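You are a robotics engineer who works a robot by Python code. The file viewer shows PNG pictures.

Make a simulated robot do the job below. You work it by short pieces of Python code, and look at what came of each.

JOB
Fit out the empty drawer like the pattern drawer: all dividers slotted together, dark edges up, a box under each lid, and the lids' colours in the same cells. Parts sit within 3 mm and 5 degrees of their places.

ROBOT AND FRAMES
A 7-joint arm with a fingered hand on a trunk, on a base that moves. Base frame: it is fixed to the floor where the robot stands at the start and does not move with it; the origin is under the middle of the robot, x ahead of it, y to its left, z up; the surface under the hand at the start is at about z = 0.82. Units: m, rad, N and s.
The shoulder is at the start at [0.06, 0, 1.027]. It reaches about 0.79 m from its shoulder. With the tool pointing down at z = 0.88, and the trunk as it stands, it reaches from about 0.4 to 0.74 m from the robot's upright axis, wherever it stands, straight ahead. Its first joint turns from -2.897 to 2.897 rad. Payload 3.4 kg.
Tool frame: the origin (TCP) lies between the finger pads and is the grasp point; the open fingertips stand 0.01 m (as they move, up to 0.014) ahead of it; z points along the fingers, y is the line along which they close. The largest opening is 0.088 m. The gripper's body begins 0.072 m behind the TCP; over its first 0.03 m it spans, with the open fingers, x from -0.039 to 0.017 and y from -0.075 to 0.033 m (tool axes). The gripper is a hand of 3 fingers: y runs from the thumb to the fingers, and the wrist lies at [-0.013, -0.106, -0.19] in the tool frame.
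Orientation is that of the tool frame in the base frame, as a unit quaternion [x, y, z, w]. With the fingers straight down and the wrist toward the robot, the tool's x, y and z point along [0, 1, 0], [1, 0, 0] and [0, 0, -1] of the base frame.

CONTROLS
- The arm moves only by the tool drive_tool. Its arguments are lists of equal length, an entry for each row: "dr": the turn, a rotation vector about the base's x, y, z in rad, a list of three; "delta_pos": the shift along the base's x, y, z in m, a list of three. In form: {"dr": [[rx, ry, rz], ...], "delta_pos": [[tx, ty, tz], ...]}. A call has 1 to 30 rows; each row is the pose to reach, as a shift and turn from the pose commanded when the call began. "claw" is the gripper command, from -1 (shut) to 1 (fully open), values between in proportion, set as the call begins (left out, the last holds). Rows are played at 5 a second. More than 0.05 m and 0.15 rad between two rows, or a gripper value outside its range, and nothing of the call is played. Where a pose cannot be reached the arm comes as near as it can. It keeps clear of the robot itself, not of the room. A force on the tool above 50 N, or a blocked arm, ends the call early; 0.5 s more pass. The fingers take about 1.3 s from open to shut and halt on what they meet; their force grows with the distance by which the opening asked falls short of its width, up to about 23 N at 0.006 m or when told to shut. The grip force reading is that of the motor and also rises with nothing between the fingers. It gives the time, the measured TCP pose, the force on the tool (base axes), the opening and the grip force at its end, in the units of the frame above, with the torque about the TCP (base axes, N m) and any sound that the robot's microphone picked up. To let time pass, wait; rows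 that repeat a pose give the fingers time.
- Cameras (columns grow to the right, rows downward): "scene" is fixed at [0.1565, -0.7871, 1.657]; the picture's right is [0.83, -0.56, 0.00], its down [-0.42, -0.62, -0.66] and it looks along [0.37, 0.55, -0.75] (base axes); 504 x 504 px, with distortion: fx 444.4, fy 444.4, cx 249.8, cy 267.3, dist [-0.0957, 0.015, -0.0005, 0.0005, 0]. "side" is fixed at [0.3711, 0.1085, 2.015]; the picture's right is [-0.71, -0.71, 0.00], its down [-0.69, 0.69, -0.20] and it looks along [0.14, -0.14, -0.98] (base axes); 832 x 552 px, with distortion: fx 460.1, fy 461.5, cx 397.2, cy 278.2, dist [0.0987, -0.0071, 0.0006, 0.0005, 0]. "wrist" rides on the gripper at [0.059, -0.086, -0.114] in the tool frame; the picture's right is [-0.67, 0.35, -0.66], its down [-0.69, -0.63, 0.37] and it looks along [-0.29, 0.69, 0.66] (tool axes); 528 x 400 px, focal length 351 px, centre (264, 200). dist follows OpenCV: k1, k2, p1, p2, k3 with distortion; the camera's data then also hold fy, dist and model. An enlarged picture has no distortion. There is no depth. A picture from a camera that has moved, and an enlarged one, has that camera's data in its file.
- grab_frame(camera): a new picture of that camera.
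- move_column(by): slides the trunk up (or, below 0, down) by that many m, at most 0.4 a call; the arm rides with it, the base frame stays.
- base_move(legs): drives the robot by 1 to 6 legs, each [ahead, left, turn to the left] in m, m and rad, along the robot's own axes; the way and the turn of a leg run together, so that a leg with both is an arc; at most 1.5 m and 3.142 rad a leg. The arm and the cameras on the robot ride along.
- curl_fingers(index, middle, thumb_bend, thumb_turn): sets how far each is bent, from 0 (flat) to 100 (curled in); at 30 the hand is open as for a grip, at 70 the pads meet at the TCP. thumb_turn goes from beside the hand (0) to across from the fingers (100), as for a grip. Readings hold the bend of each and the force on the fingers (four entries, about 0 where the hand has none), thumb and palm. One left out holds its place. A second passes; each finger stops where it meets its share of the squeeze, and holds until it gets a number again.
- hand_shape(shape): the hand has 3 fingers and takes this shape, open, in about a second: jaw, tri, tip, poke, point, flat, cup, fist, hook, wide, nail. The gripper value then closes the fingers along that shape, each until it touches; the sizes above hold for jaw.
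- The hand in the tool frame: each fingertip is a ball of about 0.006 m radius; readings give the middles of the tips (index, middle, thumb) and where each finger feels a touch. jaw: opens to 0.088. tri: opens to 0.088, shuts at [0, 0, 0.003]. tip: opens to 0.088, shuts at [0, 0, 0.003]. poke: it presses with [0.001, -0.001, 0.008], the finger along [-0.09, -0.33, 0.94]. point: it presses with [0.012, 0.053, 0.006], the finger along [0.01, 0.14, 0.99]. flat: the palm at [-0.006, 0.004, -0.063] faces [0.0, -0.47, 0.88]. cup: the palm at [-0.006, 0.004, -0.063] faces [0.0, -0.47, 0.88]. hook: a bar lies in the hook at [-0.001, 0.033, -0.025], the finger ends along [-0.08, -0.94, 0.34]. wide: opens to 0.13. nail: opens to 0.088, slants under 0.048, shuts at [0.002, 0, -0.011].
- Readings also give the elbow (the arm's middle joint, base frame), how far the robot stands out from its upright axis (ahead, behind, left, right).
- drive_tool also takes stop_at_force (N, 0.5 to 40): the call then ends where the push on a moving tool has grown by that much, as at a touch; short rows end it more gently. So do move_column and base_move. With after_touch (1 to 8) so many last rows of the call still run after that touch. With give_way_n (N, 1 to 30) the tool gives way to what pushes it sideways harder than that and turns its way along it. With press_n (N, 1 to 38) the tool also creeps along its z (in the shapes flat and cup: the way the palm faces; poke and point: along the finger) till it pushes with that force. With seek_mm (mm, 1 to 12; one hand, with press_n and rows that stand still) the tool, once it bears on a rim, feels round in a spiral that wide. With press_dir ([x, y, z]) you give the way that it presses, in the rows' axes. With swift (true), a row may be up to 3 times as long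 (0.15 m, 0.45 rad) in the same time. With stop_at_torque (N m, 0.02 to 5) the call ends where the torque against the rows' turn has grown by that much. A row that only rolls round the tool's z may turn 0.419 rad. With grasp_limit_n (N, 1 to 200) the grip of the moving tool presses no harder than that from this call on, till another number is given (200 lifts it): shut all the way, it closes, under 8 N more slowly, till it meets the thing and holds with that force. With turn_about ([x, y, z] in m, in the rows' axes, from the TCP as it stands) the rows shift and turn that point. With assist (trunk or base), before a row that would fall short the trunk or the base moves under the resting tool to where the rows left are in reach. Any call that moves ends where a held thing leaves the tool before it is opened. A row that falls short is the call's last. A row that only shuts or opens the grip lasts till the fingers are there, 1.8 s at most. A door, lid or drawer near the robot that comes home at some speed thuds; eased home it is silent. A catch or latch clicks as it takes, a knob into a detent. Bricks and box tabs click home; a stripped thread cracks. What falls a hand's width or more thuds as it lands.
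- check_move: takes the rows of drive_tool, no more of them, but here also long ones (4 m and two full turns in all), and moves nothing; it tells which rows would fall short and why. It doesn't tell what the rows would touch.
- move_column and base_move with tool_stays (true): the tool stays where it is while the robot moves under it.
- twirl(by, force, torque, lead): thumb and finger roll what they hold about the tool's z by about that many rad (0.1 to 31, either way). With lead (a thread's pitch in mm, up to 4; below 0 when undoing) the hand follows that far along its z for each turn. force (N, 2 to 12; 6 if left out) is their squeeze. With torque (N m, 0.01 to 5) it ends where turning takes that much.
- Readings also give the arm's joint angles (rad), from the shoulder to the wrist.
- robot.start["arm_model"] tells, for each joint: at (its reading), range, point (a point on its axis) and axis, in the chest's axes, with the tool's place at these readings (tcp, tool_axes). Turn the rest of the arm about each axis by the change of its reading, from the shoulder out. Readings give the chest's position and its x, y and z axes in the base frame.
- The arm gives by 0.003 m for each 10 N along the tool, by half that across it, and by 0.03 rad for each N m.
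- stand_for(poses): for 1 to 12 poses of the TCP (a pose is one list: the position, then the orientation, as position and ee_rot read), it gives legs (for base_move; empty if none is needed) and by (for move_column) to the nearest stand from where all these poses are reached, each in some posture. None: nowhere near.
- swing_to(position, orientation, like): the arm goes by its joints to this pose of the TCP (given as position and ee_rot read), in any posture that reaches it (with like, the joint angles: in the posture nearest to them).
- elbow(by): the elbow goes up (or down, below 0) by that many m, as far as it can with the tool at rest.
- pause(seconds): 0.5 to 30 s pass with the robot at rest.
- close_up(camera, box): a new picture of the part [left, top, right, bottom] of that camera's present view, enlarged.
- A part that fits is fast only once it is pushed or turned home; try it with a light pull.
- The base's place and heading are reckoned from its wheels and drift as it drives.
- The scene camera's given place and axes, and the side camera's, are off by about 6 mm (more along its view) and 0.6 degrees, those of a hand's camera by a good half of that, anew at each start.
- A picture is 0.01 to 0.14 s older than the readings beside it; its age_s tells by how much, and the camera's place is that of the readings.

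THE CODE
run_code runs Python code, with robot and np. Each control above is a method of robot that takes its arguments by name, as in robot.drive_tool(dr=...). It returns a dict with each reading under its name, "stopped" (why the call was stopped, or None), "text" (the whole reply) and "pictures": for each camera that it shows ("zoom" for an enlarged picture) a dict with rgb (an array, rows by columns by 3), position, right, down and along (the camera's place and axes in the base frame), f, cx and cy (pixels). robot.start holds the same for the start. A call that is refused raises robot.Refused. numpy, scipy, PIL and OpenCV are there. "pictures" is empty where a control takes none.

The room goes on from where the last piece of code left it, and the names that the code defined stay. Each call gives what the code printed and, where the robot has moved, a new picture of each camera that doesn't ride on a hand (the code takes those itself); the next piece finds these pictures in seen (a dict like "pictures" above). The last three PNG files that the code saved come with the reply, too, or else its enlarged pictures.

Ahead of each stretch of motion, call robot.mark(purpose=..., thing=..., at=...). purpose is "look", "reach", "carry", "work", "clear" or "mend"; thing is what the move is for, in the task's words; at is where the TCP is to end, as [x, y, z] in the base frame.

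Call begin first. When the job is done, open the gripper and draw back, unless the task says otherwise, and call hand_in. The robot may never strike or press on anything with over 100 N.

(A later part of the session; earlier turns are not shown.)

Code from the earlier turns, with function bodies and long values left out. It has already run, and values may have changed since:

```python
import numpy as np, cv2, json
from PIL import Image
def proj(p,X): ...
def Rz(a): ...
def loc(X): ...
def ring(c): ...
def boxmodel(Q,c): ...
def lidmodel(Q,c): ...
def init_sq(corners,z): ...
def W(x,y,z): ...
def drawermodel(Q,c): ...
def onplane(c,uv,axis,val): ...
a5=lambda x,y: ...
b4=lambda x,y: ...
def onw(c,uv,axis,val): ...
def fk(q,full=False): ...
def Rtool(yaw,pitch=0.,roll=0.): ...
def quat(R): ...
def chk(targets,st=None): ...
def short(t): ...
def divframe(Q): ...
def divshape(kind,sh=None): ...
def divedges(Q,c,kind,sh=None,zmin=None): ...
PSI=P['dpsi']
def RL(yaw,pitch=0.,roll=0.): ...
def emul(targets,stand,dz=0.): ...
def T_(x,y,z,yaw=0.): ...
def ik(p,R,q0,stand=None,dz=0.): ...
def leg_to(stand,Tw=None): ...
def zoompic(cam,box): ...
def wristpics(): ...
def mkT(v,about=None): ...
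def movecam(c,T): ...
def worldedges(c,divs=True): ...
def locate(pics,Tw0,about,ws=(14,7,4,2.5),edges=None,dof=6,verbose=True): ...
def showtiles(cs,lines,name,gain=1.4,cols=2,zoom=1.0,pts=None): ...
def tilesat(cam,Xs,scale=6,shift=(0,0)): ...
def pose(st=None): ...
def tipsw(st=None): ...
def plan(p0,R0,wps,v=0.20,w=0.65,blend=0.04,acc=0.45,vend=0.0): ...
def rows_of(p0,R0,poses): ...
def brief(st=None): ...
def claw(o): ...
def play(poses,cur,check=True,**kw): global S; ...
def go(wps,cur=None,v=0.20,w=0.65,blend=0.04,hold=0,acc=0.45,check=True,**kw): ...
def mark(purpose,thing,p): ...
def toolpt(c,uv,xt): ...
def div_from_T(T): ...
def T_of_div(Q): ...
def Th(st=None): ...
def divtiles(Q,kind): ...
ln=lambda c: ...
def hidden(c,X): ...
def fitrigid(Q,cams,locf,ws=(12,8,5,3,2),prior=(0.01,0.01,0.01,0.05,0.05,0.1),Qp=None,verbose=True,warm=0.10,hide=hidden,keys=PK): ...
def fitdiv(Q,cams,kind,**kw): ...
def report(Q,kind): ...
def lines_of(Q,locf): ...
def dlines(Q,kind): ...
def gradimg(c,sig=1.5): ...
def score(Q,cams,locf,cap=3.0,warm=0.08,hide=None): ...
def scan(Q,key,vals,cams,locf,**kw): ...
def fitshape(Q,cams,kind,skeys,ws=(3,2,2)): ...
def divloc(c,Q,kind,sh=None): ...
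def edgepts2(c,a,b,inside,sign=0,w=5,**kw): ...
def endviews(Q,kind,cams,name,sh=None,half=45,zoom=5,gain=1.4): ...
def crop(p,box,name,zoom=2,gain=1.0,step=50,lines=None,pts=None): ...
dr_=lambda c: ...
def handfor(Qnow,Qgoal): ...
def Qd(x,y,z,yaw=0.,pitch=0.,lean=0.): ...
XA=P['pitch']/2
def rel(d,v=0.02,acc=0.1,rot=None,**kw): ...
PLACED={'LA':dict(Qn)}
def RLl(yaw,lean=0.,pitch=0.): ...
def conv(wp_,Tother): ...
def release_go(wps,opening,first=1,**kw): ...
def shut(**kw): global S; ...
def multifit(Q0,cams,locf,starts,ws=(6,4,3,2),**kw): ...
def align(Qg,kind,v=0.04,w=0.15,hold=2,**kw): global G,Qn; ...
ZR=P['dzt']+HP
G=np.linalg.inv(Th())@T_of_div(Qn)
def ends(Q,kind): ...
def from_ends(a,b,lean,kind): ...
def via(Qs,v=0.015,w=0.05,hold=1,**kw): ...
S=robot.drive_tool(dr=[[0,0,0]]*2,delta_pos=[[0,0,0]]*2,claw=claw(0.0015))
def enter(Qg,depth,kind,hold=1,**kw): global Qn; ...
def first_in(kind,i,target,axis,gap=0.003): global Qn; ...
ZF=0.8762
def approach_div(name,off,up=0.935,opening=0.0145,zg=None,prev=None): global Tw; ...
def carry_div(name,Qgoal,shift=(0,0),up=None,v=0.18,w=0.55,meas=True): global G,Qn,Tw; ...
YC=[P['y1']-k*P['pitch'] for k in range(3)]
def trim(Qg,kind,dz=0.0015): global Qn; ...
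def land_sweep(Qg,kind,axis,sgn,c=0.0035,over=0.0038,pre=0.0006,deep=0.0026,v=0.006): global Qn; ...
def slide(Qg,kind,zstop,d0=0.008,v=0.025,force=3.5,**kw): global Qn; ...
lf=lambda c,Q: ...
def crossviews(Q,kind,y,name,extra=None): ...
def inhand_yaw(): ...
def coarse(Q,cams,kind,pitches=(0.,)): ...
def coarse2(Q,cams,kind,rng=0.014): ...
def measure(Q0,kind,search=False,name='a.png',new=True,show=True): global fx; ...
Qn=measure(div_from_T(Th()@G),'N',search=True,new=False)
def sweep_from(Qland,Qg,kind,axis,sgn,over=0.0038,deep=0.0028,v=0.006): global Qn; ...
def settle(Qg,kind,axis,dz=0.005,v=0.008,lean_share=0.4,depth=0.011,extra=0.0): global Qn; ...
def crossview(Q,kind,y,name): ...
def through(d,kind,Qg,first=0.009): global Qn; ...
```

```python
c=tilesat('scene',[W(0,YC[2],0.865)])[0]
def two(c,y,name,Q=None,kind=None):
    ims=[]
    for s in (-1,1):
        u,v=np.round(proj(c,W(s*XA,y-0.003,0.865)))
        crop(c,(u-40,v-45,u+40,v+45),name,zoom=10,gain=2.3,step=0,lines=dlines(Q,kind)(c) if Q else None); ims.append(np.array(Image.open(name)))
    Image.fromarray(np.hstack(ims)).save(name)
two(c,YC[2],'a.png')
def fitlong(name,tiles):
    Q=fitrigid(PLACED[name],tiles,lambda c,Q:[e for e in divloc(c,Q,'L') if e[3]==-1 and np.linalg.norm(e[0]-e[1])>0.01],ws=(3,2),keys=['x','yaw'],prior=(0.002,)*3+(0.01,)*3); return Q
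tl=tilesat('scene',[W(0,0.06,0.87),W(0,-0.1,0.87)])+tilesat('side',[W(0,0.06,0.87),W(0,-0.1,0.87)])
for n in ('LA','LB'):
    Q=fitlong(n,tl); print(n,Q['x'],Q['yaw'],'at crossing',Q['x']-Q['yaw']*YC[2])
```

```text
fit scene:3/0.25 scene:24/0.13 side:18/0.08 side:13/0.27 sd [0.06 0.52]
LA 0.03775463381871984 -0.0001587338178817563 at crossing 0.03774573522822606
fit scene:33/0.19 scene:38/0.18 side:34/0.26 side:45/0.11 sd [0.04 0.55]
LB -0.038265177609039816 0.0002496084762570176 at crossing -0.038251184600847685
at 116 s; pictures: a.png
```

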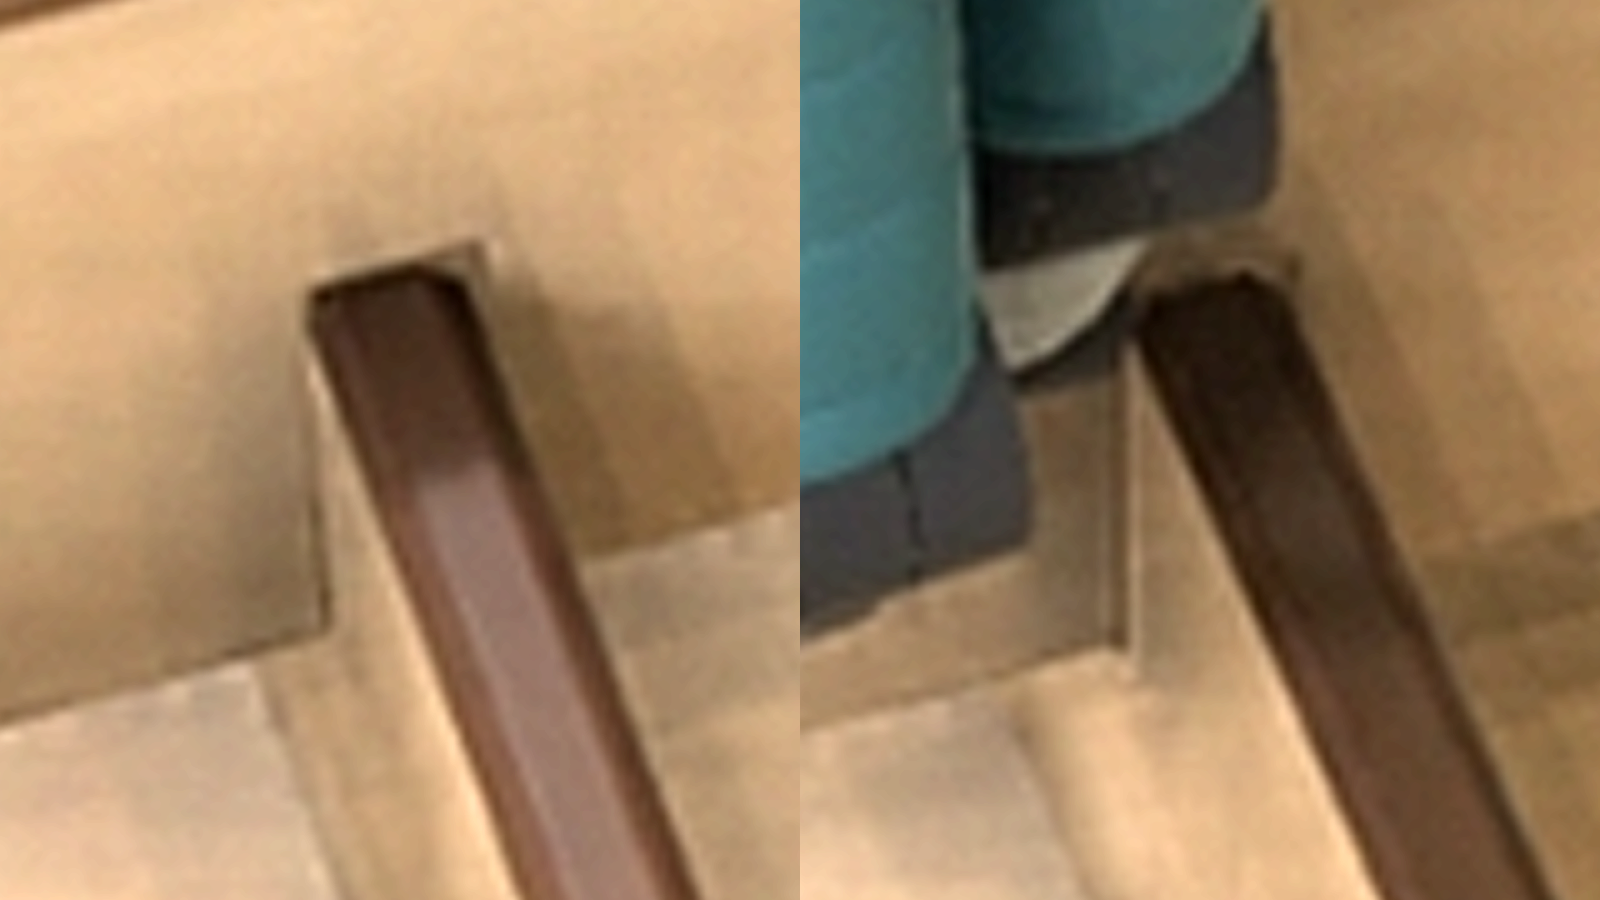

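```python
def nudge_down(d,kind,Qg,press=0.0008,back=0.3):
    global Qn
    cur=pose(); p,R=cur; dz=Qn['z']-ZF+0.0018; zq=Qn['z']; d=np.array(d)
    h1=(p+Rz(PSI)@[d[0],d[1],-press],R); h2=(p+Rz(PSI)@[d[0]*(1-back),d[1]*(1-back),-0.005],R); h3=(np.r_[h2[0][:2],p[2]-dz],R)
    play(plan(*cur,[h1],v=0.003,acc=0.03)+plan(*h1,[h2,h3],v=0.018,acc=0.05,blend=0.003)+[h3],cur,stop_at_force=4.5)
    Qn=measure({**Qg,'z':zq+pose()[0][2]-p[2]},kind); print(ends(Qn,kind))
nudge_down([-0.0016,0],'N',Qd(0.0,YC[2],0,yaw=-np.pi/2))
```

```text
t 119.2 tcp [ 0.0175 -0.0574  0.8664] rpy [-0.0298 -0.0083 -1.5973] F [1.8, 1.0, 4.3] M [-0.02, 0.01, 0.08] open 0.0013 grip 23.3 q [-0.407, 0.689, -1.012, 1.925, -0.068, 0.553, 1.239] trunk [-0.5, 0.09] | stop: None ['touch: [[0.004, 0.0015, 0.0031], [-0.0075, 0.002, 0.0029], [0.0013, -0.0044, 0.0019]]']
scores [636, 636, 636, 636, 636]
fit scene:146/0.27 scene:123/0.26 side:121/0.09 sd [0.06 0.04 0.07 0.46 0.85 2.59]
{'x': -0.0004, 'y': -0.0563, 'z': 0.876, 'yaw': -1.5706, 'pitch': -0.0013, 'lean': 0.0012} bottom ends [ 0.1141 -0.0562  0.8319] [-0.115  -0.0563  0.8322]
(array([ 0.1141, -0.0562,  0.8306]), array([-0.115 , -0.0563,  0.8309]))
at 119 s; pictures: scene, side, a.png
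```

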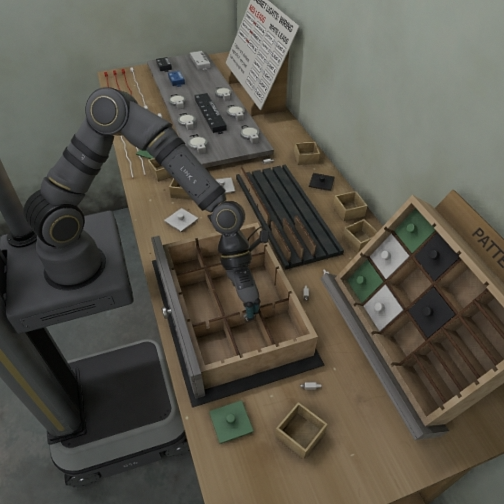

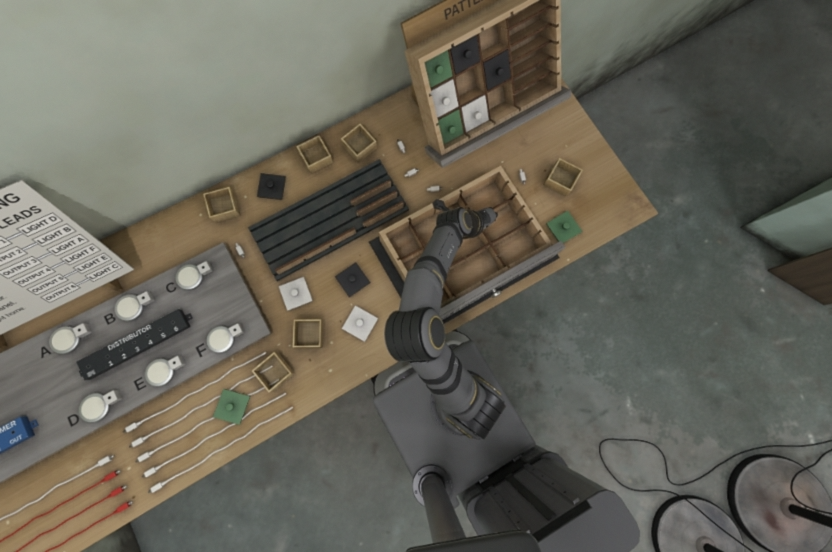

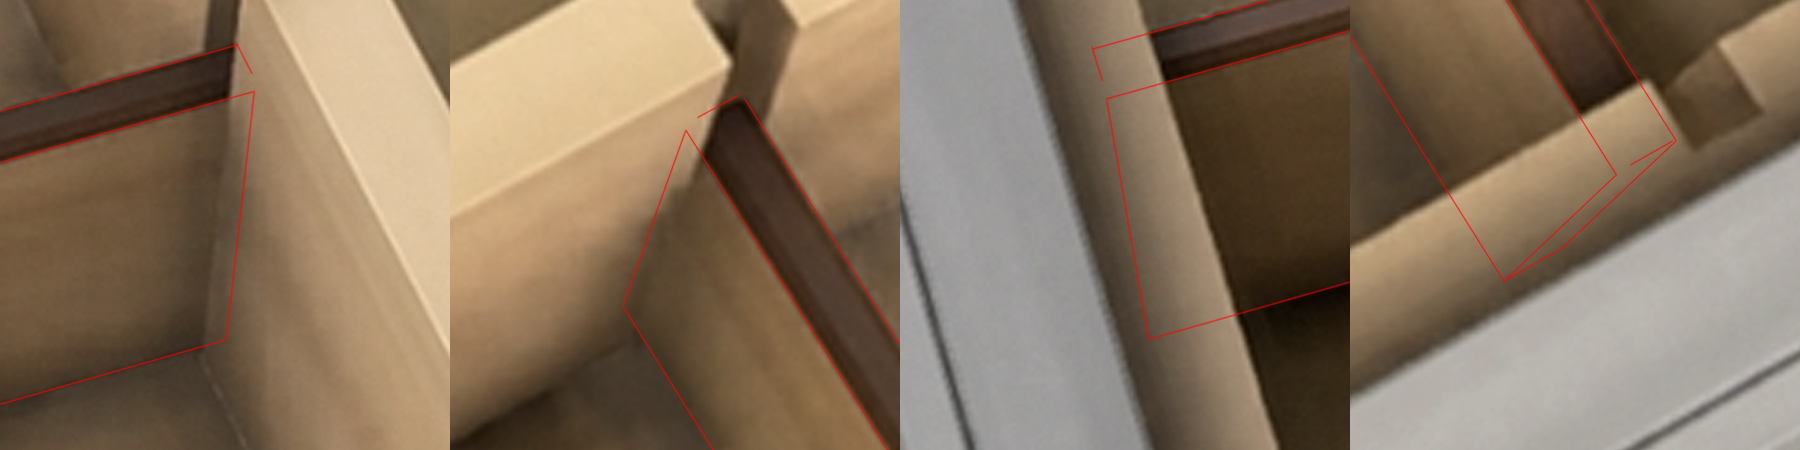

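```python
PLACED['CN']=dict(Qn)
def release_go(wps,opening,first=1,**kw):
    p,R=pose(); F=np.array(S['contact_force']); cur=(p-[0,0,0.00045*max(0,F[2])],R)
    ps=[cur]*first+plan(cur[0],cur[1],wps,**kw)
    return play(ps,cur,claw=claw(opening))
mark('clear','notched cross divider',pose()[0]+[0,0,0.06])
approach_div('C1',0.0)
fx=tilesat('scene',[pose()[0]]); showtiles(fx,None,'b.png',pts=tipsw(),zoom=2,cols=1)
tl=tilesat('scene',[W(0,0.08,0.87),W(0,-0.08,0.87)])+tilesat('side',[W(0,0.06,0.87),W(0,-0.1,0.87)])
for n in ('LA','LB'):
    Q=fitlong(n,tl); print(n,Q['x'],Q['yaw'])
showtiles(tl[2:],None,'a.png',cols=1,zoom=1.3)
```

```text
t 125.5 tcp [0.1745 0.344  0.8621] rpy [ 0.001  -0.0682 -0.0041] F [-0.6, 0.5, -0.3] M [0.02, 0.0, -0.01] open 0.0149 grip 0.1 q [-0.656, 0.565, -0.431, 1.813, -0.141, 0.119, 0.511] trunk [-0.5, 0.09] | stop: None []
t 125.5 tcp [0.1742 0.3442 0.8609] rpy [ 0.0005 -0.079  -0.0065] F [-0.6, 0.5, -0.3] M [0.02, 0.0, -0.01] open 0.0149 grip 0.1 q [-0.656, 0.565, -0.431, 1.813, -0.141, 0.119, 0.511] trunk [-0.5, 0.09] | stop: None []
fit scene:28/0.08 scene:35/0.21 side:55/0.20 side:52/0.14 sd [0.04 0.44]
LA 0.03783133244448493 -0.0008905802881406645
fit scene:29/0.12 scene:42/0.20 side:58/0.17 side:51/0.11 sd [0.04 0.41]
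LB -0.03818209000159665 -0.00030096848903361957
at 125 s; pictures: scene, side, b.png, a.png
```

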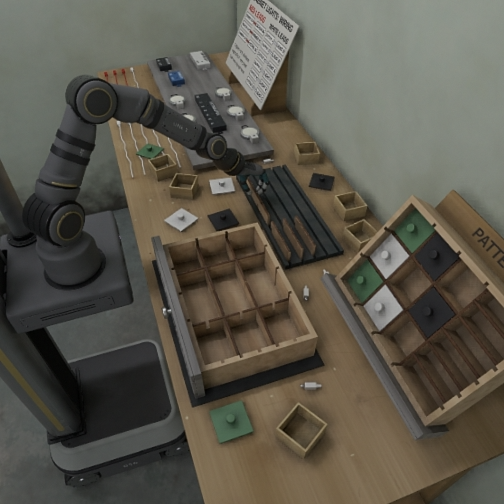

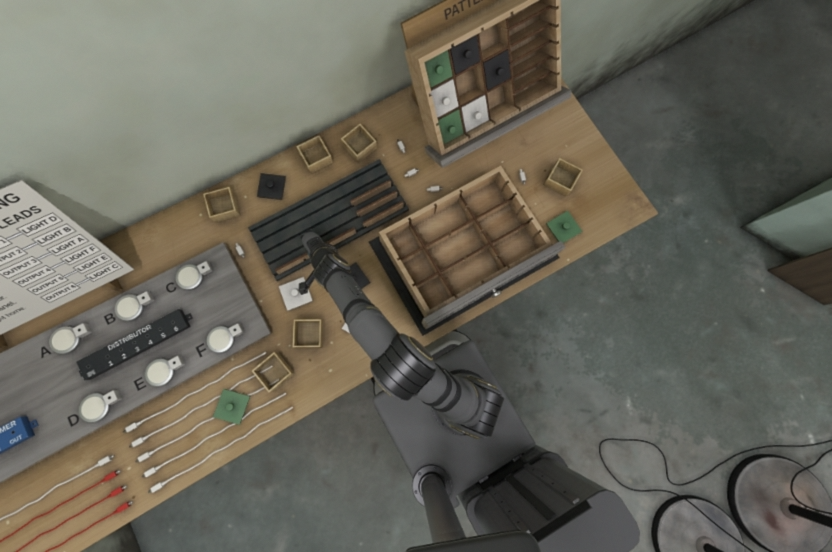

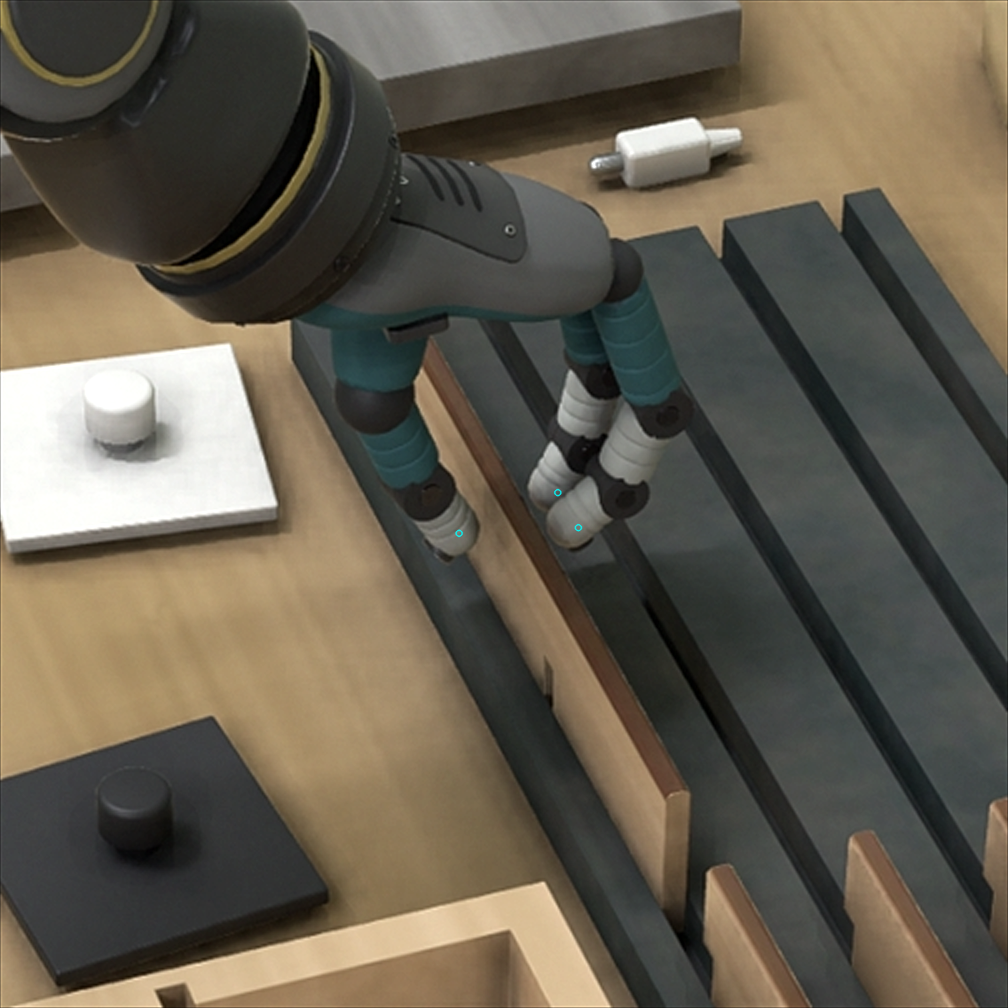

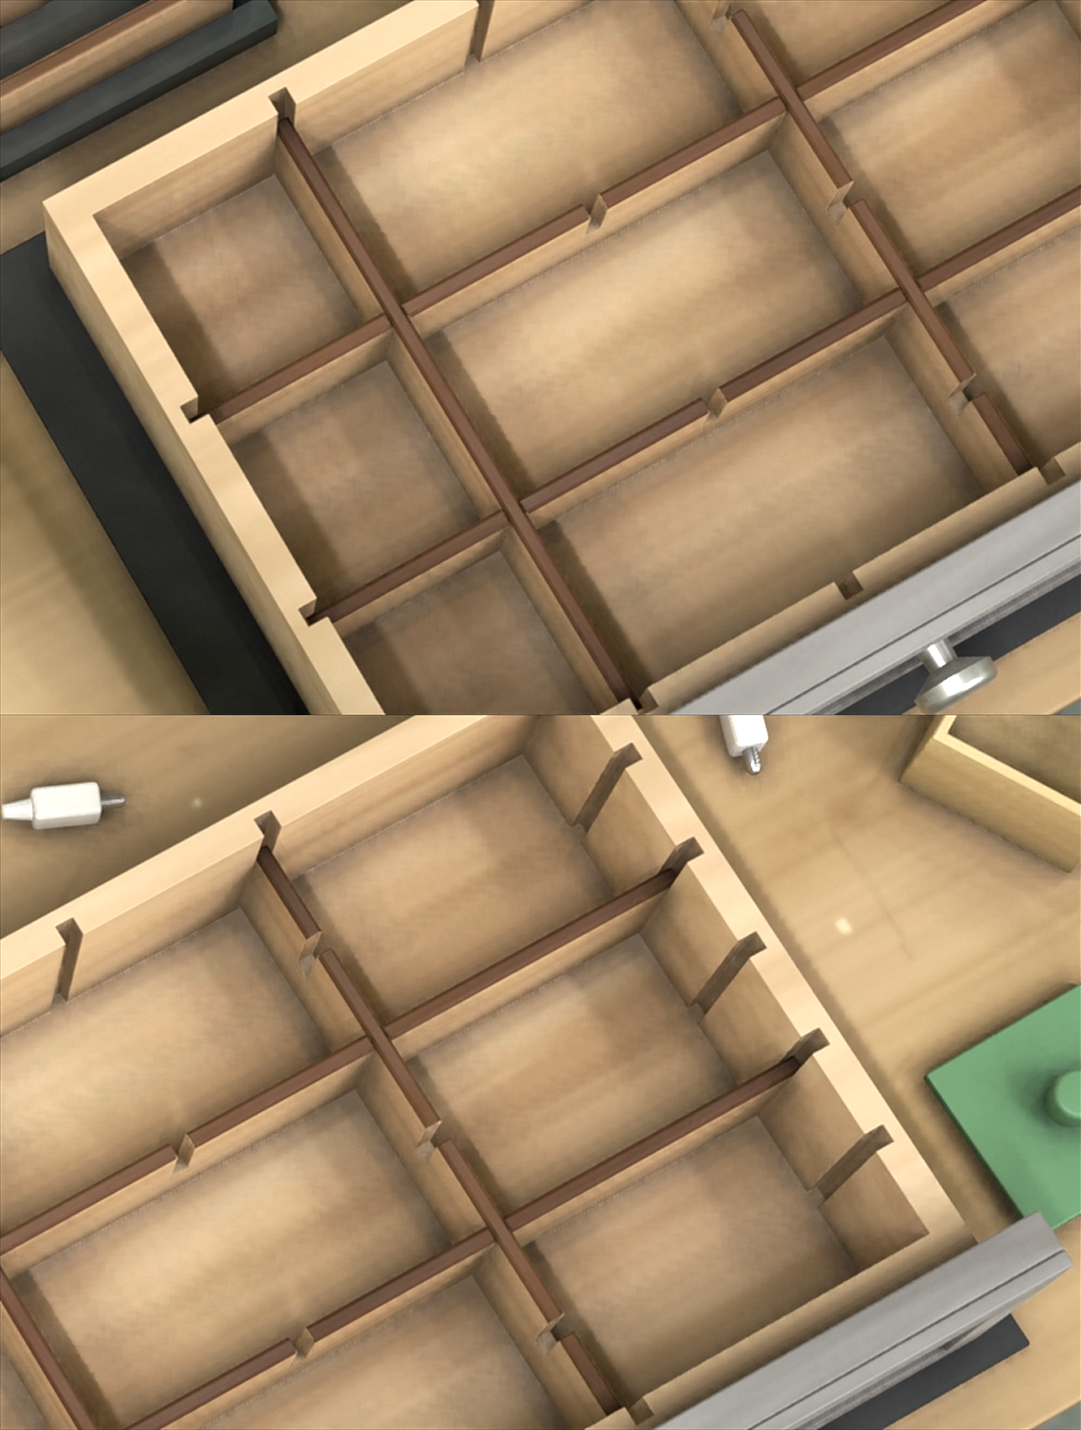

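```python
shut()
carry_div('C1',Qd(0,YC[1]-0.004,ZR+0.008,yaw=-np.pi/2),shift=(-0.01,0.0),up=0.958)
print(inhand_yaw())
```

```text
t 126.7 tcp [0.1741 0.3441 0.8609] rpy [ 0.0004 -0.079  -0.0037] F [0.0, -0.3, 0.7] M [-0.02, 0.01, 0.02] open 0.0 grip 23.0 q [-0.654, 0.565, -0.431, 1.813, -0.143, 0.119, 0.511] trunk [-0.5, 0.09] | stop: None ['mean force: [-0.01, -0.31, 0.79]', 'touch: [[0.0063, 0.0026, 0.0036], [-0.0096, 0.0036, 0.0031], [0.0, -0.0035, 0.0033]]']
[11.7, 7.7, 0.0, 0.0, 19.4, 0.0] [[0.0065, 0.006, 0.0029], [-0.0099, 0.0063, 0.0042], [-0.0002, -0.0066, 0.0029]]
t 131.6 tcp [-0.0009  0.0136  0.9398] rpy [ 0.0217 -0.0856 -1.5749] F [-0.6, -0.4, 0.2] M [-0.01, 0.0, 0.0] open 0.0 grip 23.1 q [-0.902, 0.274, -1.227, 2.115, -0.625, 0.798, 1.716] trunk [-0.5, 0.09] | stop: None ['mean force: [-0.17, -0.05, -0.64]', 'touch: [[0.0045, 0.0042, 0.0032], [-0.0112, 0.0015, 0.0031], [-0.0008, -0.0031, 0.0013]]']
[[0.0028, 0.0067, 0.0027], [-0.0118, 0.0043, 0.0034], [0.0005, -0.0057, 0.0027]] [15.1, 7.8, 0.0, 0.0, 22.9, 0.0]
scores [291, 288, 287, 279, 278]
fit scene:29/0.80 scene:43/1.02 side:35/0.70 sd [0.23 0.17 0.2  2.77 3.67 6.53]
{'x': -0.0078, 'y': 0.0182, 'z': 0.9608, 'yaw': -1.6595, 'pitch': 0.1418, 'lean': 0.0231} bottom ends [0.1114 0.0083 0.9334] [-0.1145  0.0291  0.9011]
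(array([0.1115, 0.0083, 0.9321]), array([-0.1143,  0.0291,  0.8998]))
-0.08796949249150199
at 132 s; pictures: scene, side, a.png
```

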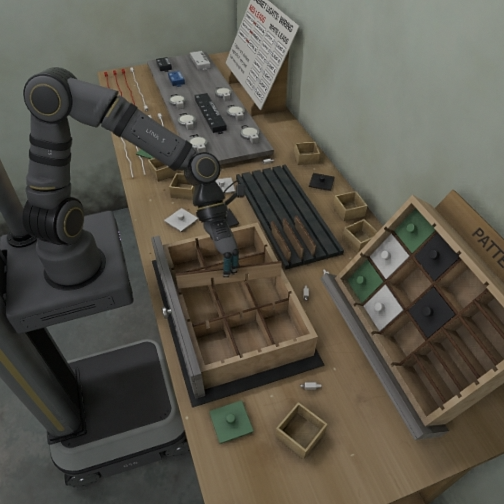

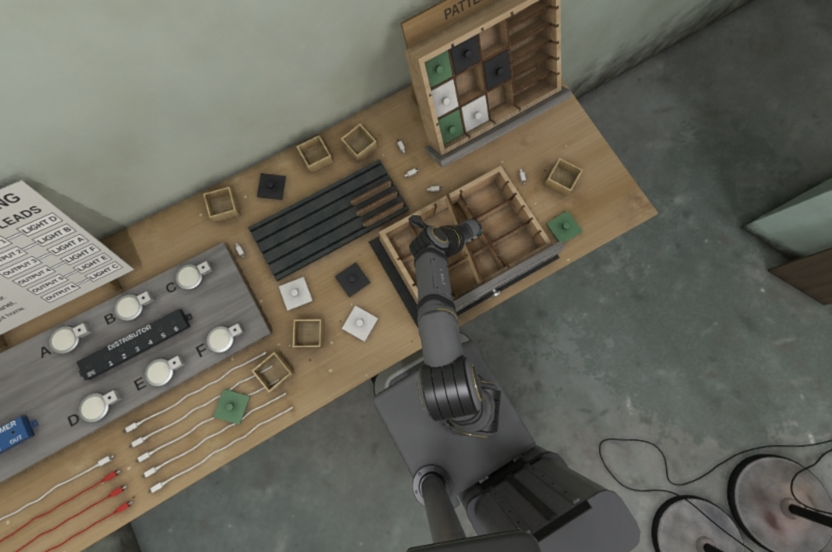

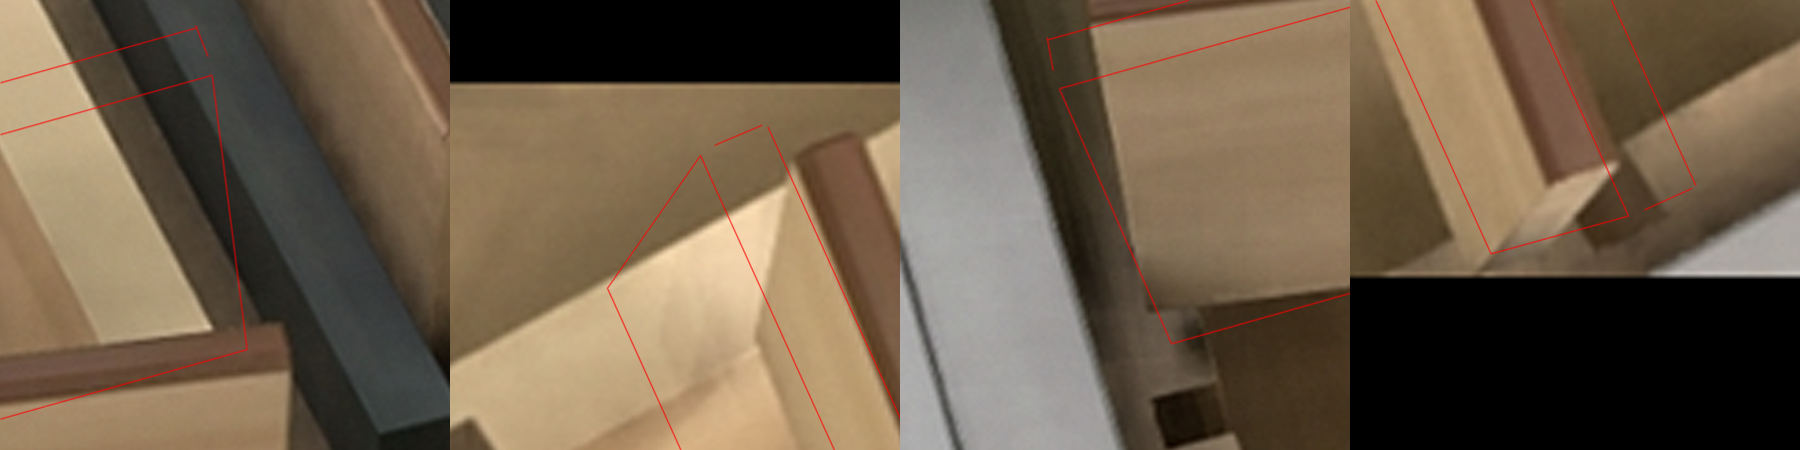

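```python
import inspect
Q0={**div_from_T(Th()@G),'yaw':-1.71}
print(Q0)
Qn=measure(Q0,'C',search=True)
print(Qn)
brief()
```

```text
{'x': np.float64(-0.0007700299662570891), 'y': np.float64(0.015169550853521944), 'z': np.float64(0.9506000142898379), 'pitch': np.float64(0.00035467968943048156), 'lean': np.float64(-0.00616522556352983), 'yaw': -1.71}
scores [559, 559, 559, 559, 559]
fit scene:85/0.26 scene:86/0.10 side:85/0.17 sd [0.06 0.06 0.08 0.78 1.33 2.42]
{'x': -0.0032, 'y': 0.0133, 'z': 0.9477, 'yaw': -1.7491, 'pitch': 0.0083, 'lean': -0.0326} bottom ends [ 0.1097 -0.0084  0.9047] [-0.1158  0.0321  0.9028]
{'x': np.float64(-0.0031897683295250153), 'y': np.float64(0.01332958085095217), 'z': np.float64(0.9477124572576291), 'yaw': np.float64(-1.7491241884758333), 'pitch': np.float64(0.00832917721392512), 'lean': np.float64(-0.03256997728639122)}
t 131.6 tcp [0.0011 0.0131 0.9426] rpy [ 0.0108 -0.0851 -1.5715] F [-0.6, -0.4, 0.2] M [-0.01, 0.0, 0.0] open 0.0 grip 23.1 q [-0.902, 0.274, -1.227, 2.115, -0.625, 0.798, 1.716] trunk [-0.5, 0.09] | stop: None ['mean force: [-0.17, -0.05, -0.64]', 'touch: [[0.0045, 0.0042, 0.0032], [-0.0112, 0.0015, 0.0031], [-0.0008, -0.0031, 0.0013]]']
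at 132 s; pictures: a.png
```

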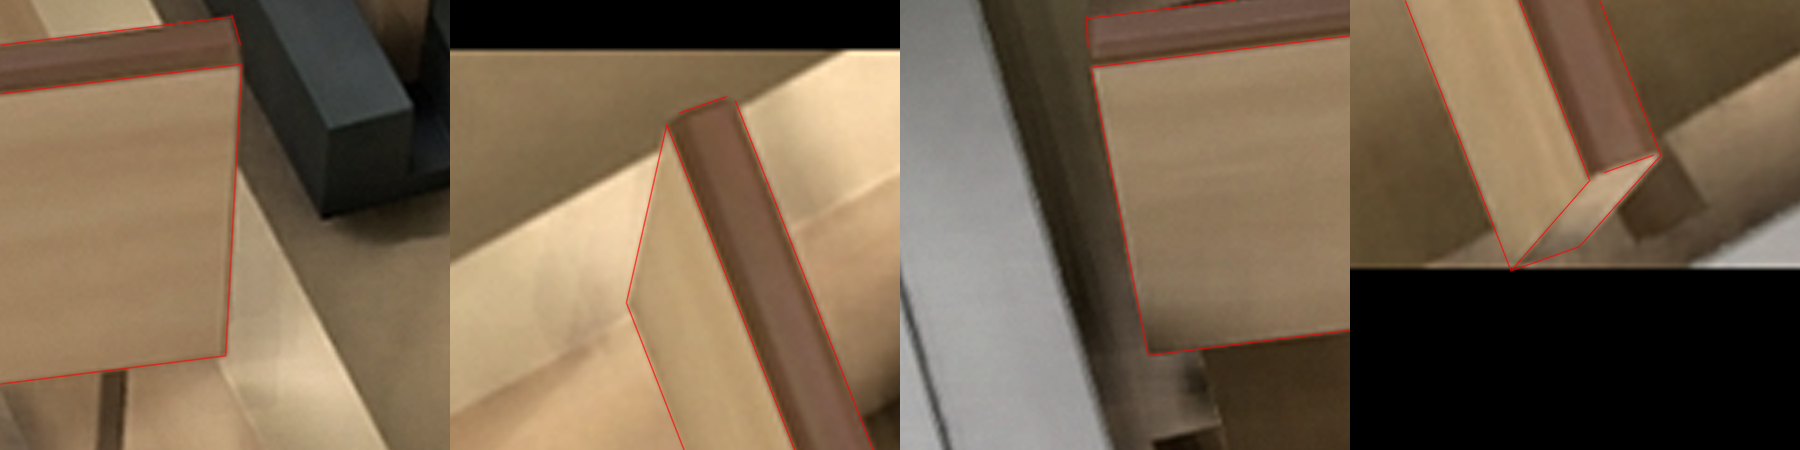

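```python
print(inhand_yaw())
Qg=Qd(-0.0002,YC[1],ZR,-np.pi/2,0,0)
mark('carry','cross divider',W(0,YC[1],0.868))
Qa={**Qg,'y':YC[1]-0.0045,'z':ZR+0.004}
via([Qa],v=0.03,w=0.25,hold=2)
print(inhand_yaw())
Qn=measure(Qa,'C',search=True); print(ends(Qn,'C')); brief()
```

```text
-0.17763083554177594
t 133.2 tcp [0.0051 0.0171 0.9394] rpy [ 0.0096 -0.0466 -1.3984] F [-0.9, -0.6, -0.4] M [-0.01, -0.03, 0.0] open 0.0 grip 23.3 q [-0.935, 0.159, -1.26, 2.168, -0.728, 0.712, 1.627] trunk [-0.5, 0.09] | stop: None ['mean force: [0.32, -0.37, -0.2]', 'touch: [[0.0043, 0.0036, 0.0034], [-0.0112, 0.0012, 0.0028], [-0.0004, -0.0032, 0.0025]]']
[[0.0026, 0.0056, 0.0024], [-0.0118, 0.0043, 0.0034], [-0.001, -0.0069, 0.0024]]
-0.35074469978137346
scores [557, 557, 557, 557, 557]
fit scene:93/0.20 scene:84/0.29 side:100/0.07 sd [0.07 0.06 0.08 0.66 1.31 2.39]
{'x': -0.0004, 'y': 0.0157, 'z': 0.946, 'yaw': -1.5559, 'pitch': -0.0044, 'lean': 0.0011} bottom ends [0.114  0.0175 0.9015] [-0.1151  0.0141  0.9025]
(array([0.114 , 0.0175, 0.9002]), array([-0.1151,  0.0141,  0.9012]))
t 133.2 tcp [0.0051 0.0171 0.9394] rpy [ 0.0096 -0.0466 -1.3984] F [-0.9, -0.6, -0.4] M [-0.01, -0.03, 0.0] open 0.0 grip 23.3 q [-0.935, 0.159, -1.26, 2.168, -0.728, 0.712, 1.627] trunk [-0.5, 0.09] | stop: None ['mean force: [0.32, -0.37, -0.2]', 'touch: [[0.0043, 0.0036, 0.0034], [-0.0112, 0.0012, 0.0028], [-0.0004, -0.0032, 0.0025]]']
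at 133 s; pictures: scene, side, a.png
```

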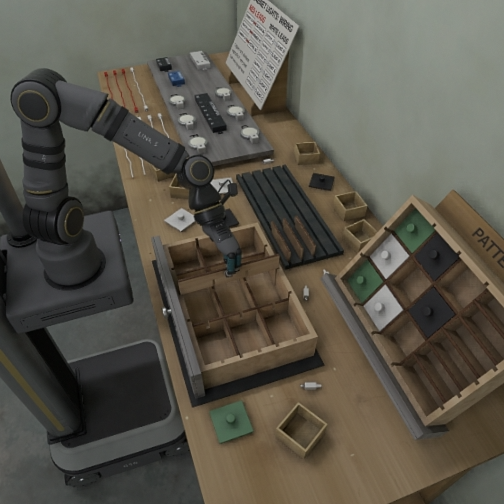

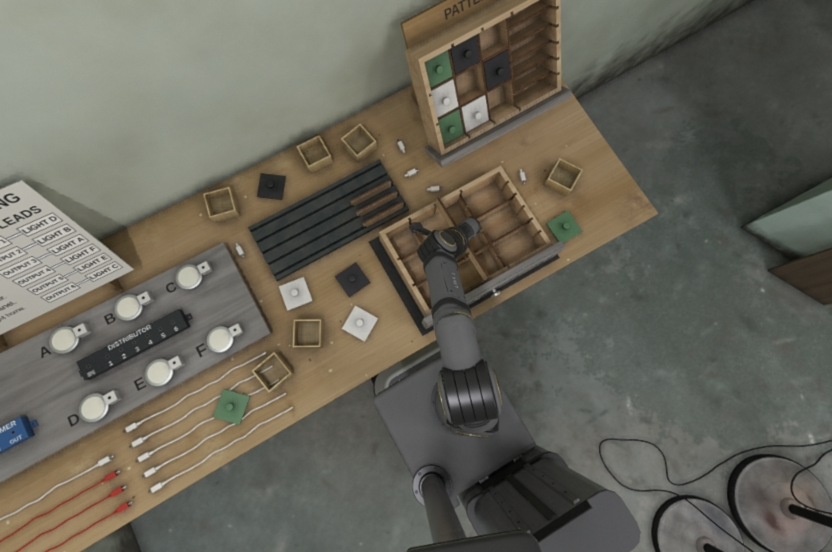

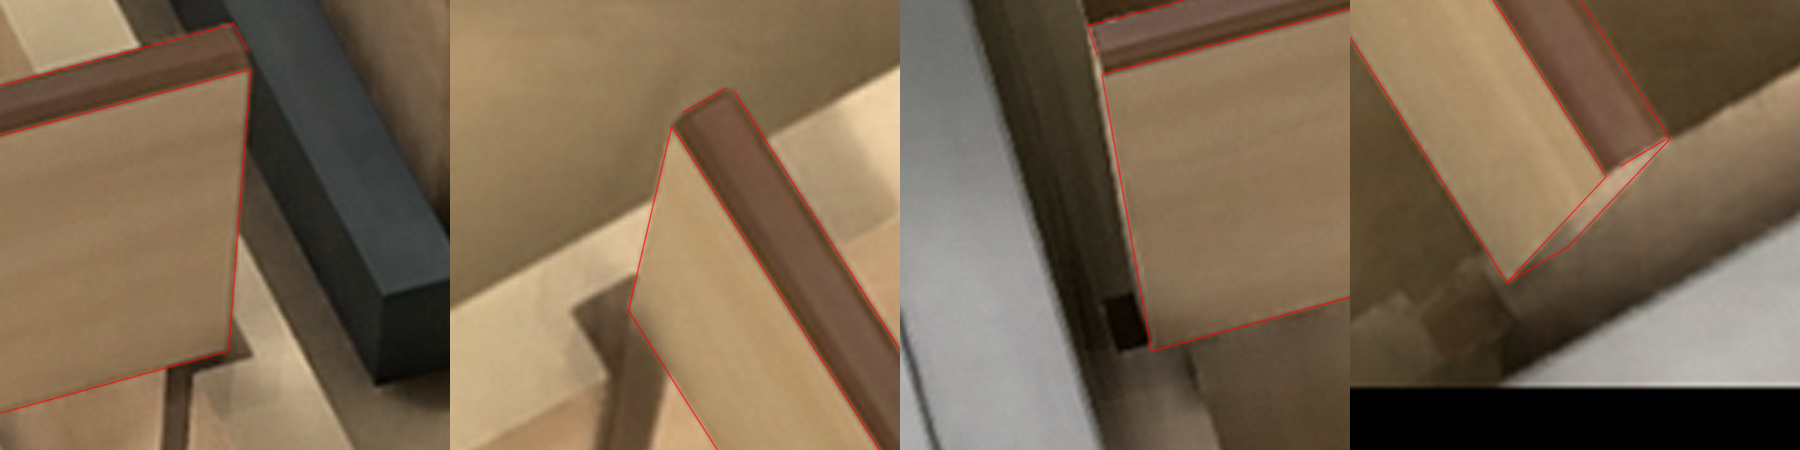

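```python
sweep_from({**Qg,'y':YC[1]-0.004,'z':ZR-0.0005},Qg,'C',1,+1); brief()
```

```text
t 135.9 tcp [0.0048 0.024  0.9342] rpy [ 0.01   -0.0466 -1.4145] F [-1.2, -0.6, 0.5] M [-0.01, -0.02, 0.01] open 0.0 grip 23.1 q [-0.941, 0.188, -1.244, 2.178, -0.71, 0.709, 1.66] trunk [-0.5, 0.09] | stop: None ['touch: [[0.0047, 0.001, 0.0024], [-0.01, 0.0029, 0.0026], [-0.0029, -0.004, 0.0023]]']
scores [284, 283, 275, 273, 273]
fit scene:31/0.29 scene:57/0.76 side:36/0.69 sd [0.13 0.27 0.26 2.62 3.55 9.02]
{'x': -0.0031, 'y': 0.0328, 'z': 0.9424, 'yaw': -1.5424, 'pitch': -0.0755, 'lean': -0.1313} bottom ends [0.1079 0.0291 0.8903] [-0.1205  0.0249  0.9074]
(array([0.1078, 0.0289, 0.889 ]), array([-0.1206,  0.0247,  0.9062]))
t 135.9 tcp [0.0048 0.024  0.9342] rpy [ 0.01   -0.0466 -1.4145] F [-1.2, -0.6, 0.5] M [-0.01, -0.02, 0.01] open 0.0 grip 23.1 q [-0.941, 0.188, -1.244, 2.178, -0.71, 0.709, 1.66] trunk [-0.5, 0.09] | stop: None ['touch: [[0.0047, 0.001, 0.0024], [-0.01, 0.0029, 0.0026], [-0.0029, -0.004, 0.0023]]']
at 136 s; pictures: scene, side, a.png
```

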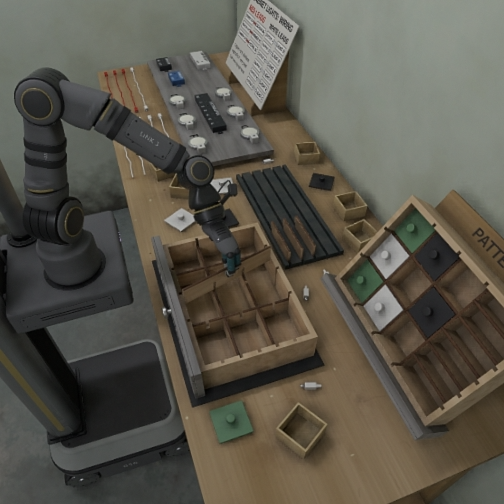

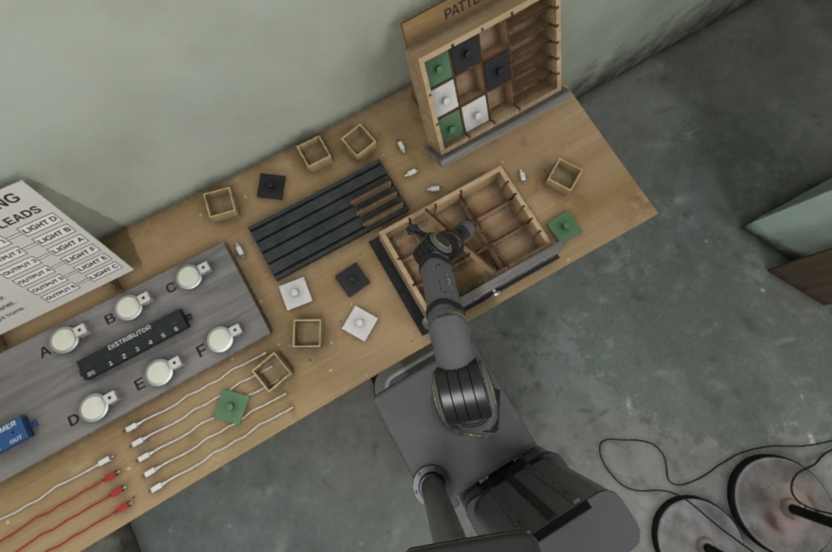

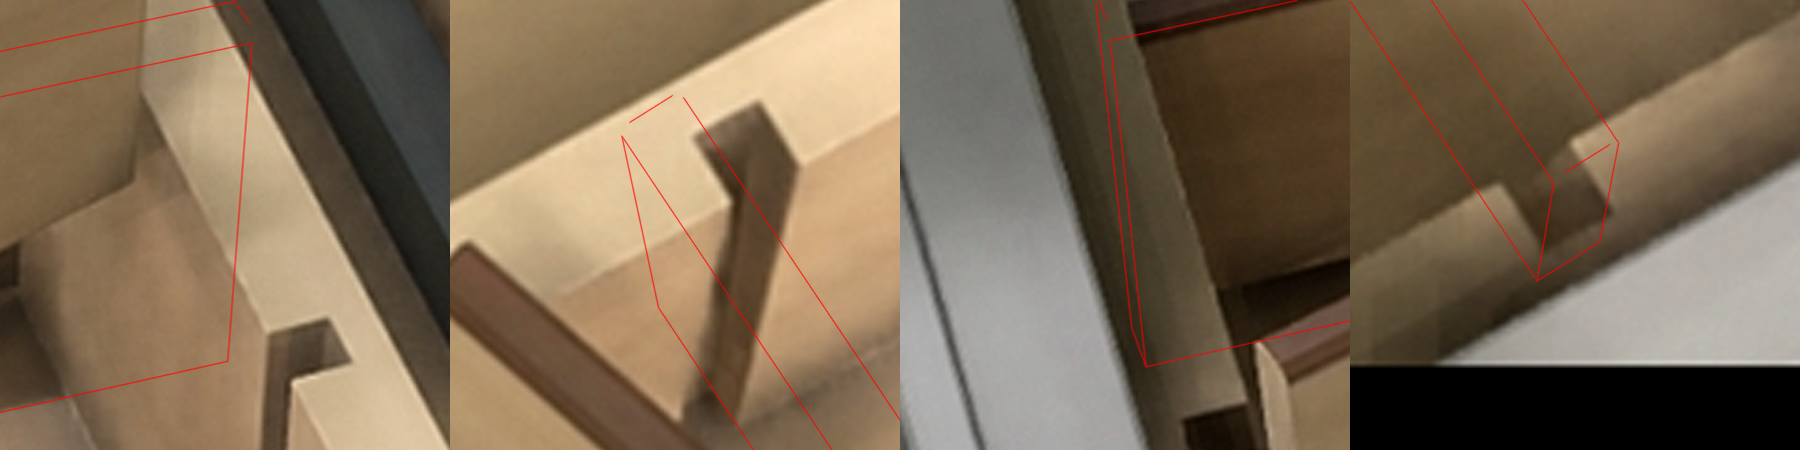

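```python
print(S['fingertips'],S['finger forces'],S.get('finger bends'))
print(S['text'])
Qb=Qd(0.0,0.024,0.941,-1.30,0,0)
fx=divtiles(Qb,'C')
lf=lambda c,Q:divloc(c,Q,'C')
res=[]
for yw in np.arange(-1.45,-1.10,0.04):
    Q=coarse2({**Qb,'yaw':yw},fx,'C',0.014); res.append((score(Q,fx,lf),Q))
res.sort(key=lambda r:-r[0]); print([(round(r[0]),round(r[1]['yaw'],3)) for r in res])
Qn=measure(res[0][1],'C',search=True); print(ends(Qn,'C'))
```

```text
[[0.0046, 0.0043, 0.0013], [-0.0096, 0.0067, 0.0031], [-0.0027, -0.0073, 0.002]] [11.8, 11.0, 0.1, 0.0, 22.8, 0.0] None
time_s: 135.9
position: [0.4852, -0.2309, 0.9339]
ee_rot: [0.998, -0.056, 0.008, 0.024]
contact_force: [-1.2, -0.6, 0.5]
wrist_torque: [-0.01, -0.02, 0.01]
opening: 0.0
grasp_force: 23.1
shape: jaw
bend: [71.0, 70.0, 70.0, 100.0]
finger forces: [11.8, 11.0, 0.1, 0.0, 22.8, 0.0]
fingertips: [[0.0046, 0.0043, 0.0013], [-0.0096, 0.0067, 0.0031], [-0.0027, -0.0073, 0.002]]
touch: [[0.0047, 0.001, 0.0024], [-0.01, 0.0029, 0.0026], [-0.0029, -0.004, 0.0023]]
joint angles: [-0.941, 0.188, -1.244, 2.178, -0.71, 0.709, 1.66]
elbow: [0.2722, 0.0514, 1.2805]
joints allow a turn about the tool's z of: [2.618, -4.538]
trunk travel left (down, up): [-0.5, 0.09]
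robot x, y, heading: [0.1508, 0.0553, -0.268]
stands out: [0.456, 0.273, 0.266, 0.267]
chest position: [0.1479, 0.0543, 1.0267]
chest axes: [[0.9657, -0.2598, 0.0004], [0.2598, 0.9657, -0.0004], [-0.0003, 0.0005, 1.0]]
[(459, np.float64(-1.277)), (459, np.float64(-1.277)), (459, np.float64(-1.277)), (451, np.float64(-1.277)), (451, np.float64(-1.277)), (448, np.float64(-1.277)), (428, np.float64(-1.27)), (413, np.float64(-1.291)), (401, np.float64(-1.363))]
scores [606, 606, 606, 606, 606]
fit scene:107/0.26 scene:128/0.27 side:79/0.18 sd [0.06 0.06 0.09 0.74 1.36 2.58]
{'x': -0.0017, 'y': 0.0235, 'z': 0.9391, 'yaw': -1.2772, 'pitch': -0.0335, 'lean': -0.0168} bottom ends [0.1067 0.0554 0.8913] [-0.1125 -0.0107  0.899 ]
(array([0.1066, 0.0554, 0.89  ]), array([-0.1126, -0.0107,  0.8977]))
at 136 s; pictures: a.png
```

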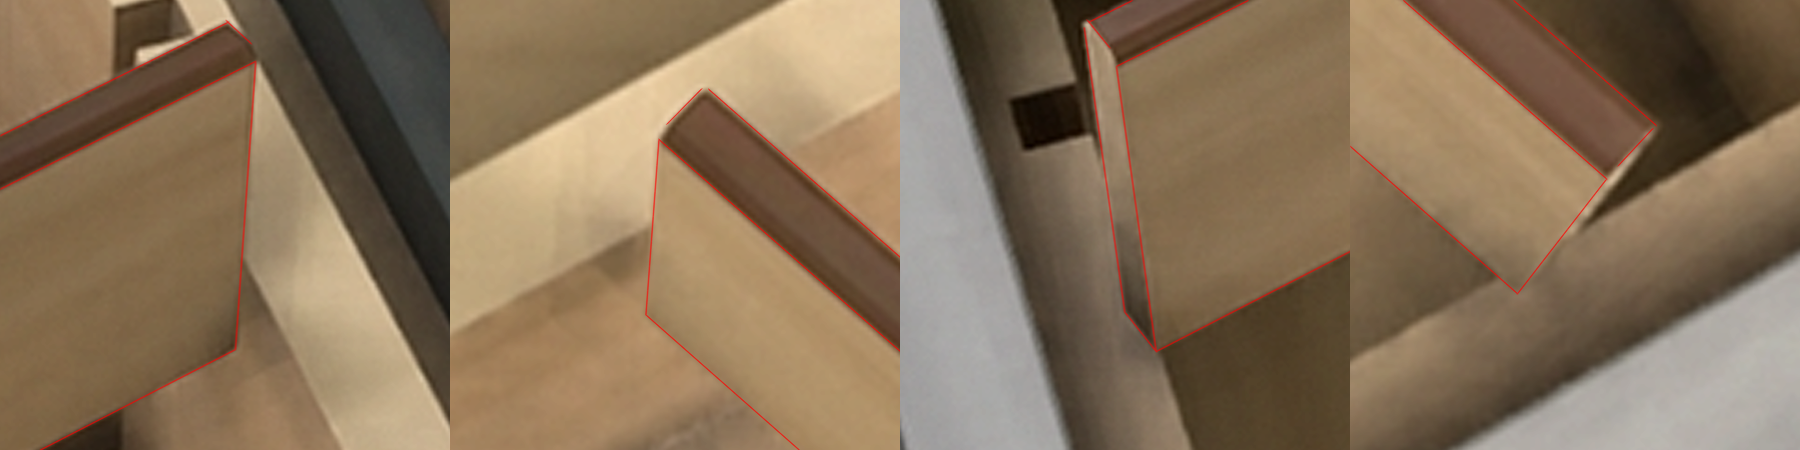

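```python
mark('mend','cross divider',W(0,YC[1]-0.004,0.938))
cur=pose()
Q1={**Qn,'z':ZR+0.006,'pitch':0.}
Qa={**Qg,'y':YC[1]-0.0045,'z':ZR+0.004,'yaw':-np.pi/2+0.11}   # the in-hand turn should mostly spring back at the lower squeeze
h=[handfor(Qn,Q) for Q in (Q1,Qa)]
go(h,v=0.03,w=0.25,acc=0.15,blend=0.003,hold=3,grasp_limit_n=13,stop_at_force=8)
print(S['fingertips'],S['finger forces'],S['bend'])
def remeasure(Qb,kind,dy=np.arange(-0.24,0.25,0.06)):
    global fx,Qn
    fx=divtiles(Qb,kind); lf=lambda c,Q:divloc(c,Q,kind); res=[]
    for d in dy:
        Q=coarse2({**Qb,'yaw':Qb['yaw']+d},fx,kind,0.014); res.append((score(Q,fx,lf),Q))
    res.sort(key=lambda r:-r[0]); print([(round(r[0]),round(float(r[1]['yaw']),3)) for r in res[:4]])
    Qn=measure(res[0][1],kind,search=True); print(ends(Qn,kind),'in hand',inhand_yaw())
remeasure({**Qa,'yaw':-np.pi/2},'C'); brief()
```

```text
t 138.1 tcp [0.0054 0.0155 0.9396] rpy [ 0.0438 -0.0278 -1.5939] F [0.3, 1.4, -0.5] M [0.0, -0.01, -0.04] open 0.0007 grip 13.4 q [-0.853, 0.264, -1.201, 2.098, -0.559, 0.784, 1.682] trunk [-0.5, 0.09] | stop: None ['mean force: [-0.31, 0.19, 0.01]', 'touch: [[0.0049, 0.0045, 0.0034], [-0.0085, 0.0004, 0.002], [0.0006, -0.0038, 0.003]]']
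[[0.004, 0.0069, 0.0034], [-0.0088, 0.0034, 0.0022], [0.0022, -0.0072, 0.0029]] [8.0, 4.6, 0.0, 0.1, 12.6, 0.0] [70.0, 71.0, 70.0, 100.0]
[(464, -1.893), (411, -1.827), (245, -1.449), (239, -1.463)]
scores [540, 540, 540, 540, 540]
fit scene:86/0.41 scene:82/0.10 side:82/0.12 sd [0.07 0.07 0.08 0.75 1.41 2.38]
{'x': 0.0023, 'y': 0.0162, 'z': 0.9454, 'yaw': -1.8926, 'pitch': -0.0167, 'lean': 0.0025} bottom ends [ 0.1103 -0.0197  0.8995] [-0.107   0.0528  0.9033]
(array([ 0.1103, -0.0197,  0.8982]), array([-0.107 ,  0.0528,  0.902 ])) in hand -0.2986452319919062
t 138.1 tcp [0.0054 0.0155 0.9396] rpy [ 0.0438 -0.0278 -1.5939] F [0.3, 1.4, -0.5] M [0.0, -0.01, -0.04] open 0.0007 grip 13.4 q [-0.853, 0.264, -1.201, 2.098, -0.559, 0.784, 1.682] trunk [-0.5, 0.09] | stop: None ['mean force: [-0.31, 0.19, 0.01]', 'touch: [[0.0049, 0.0045, 0.0034], [-0.0085, 0.0004, 0.002], [0.0006, -0.0038, 0.003]]']
at 138 s; pictures: scene, side, a.png
```

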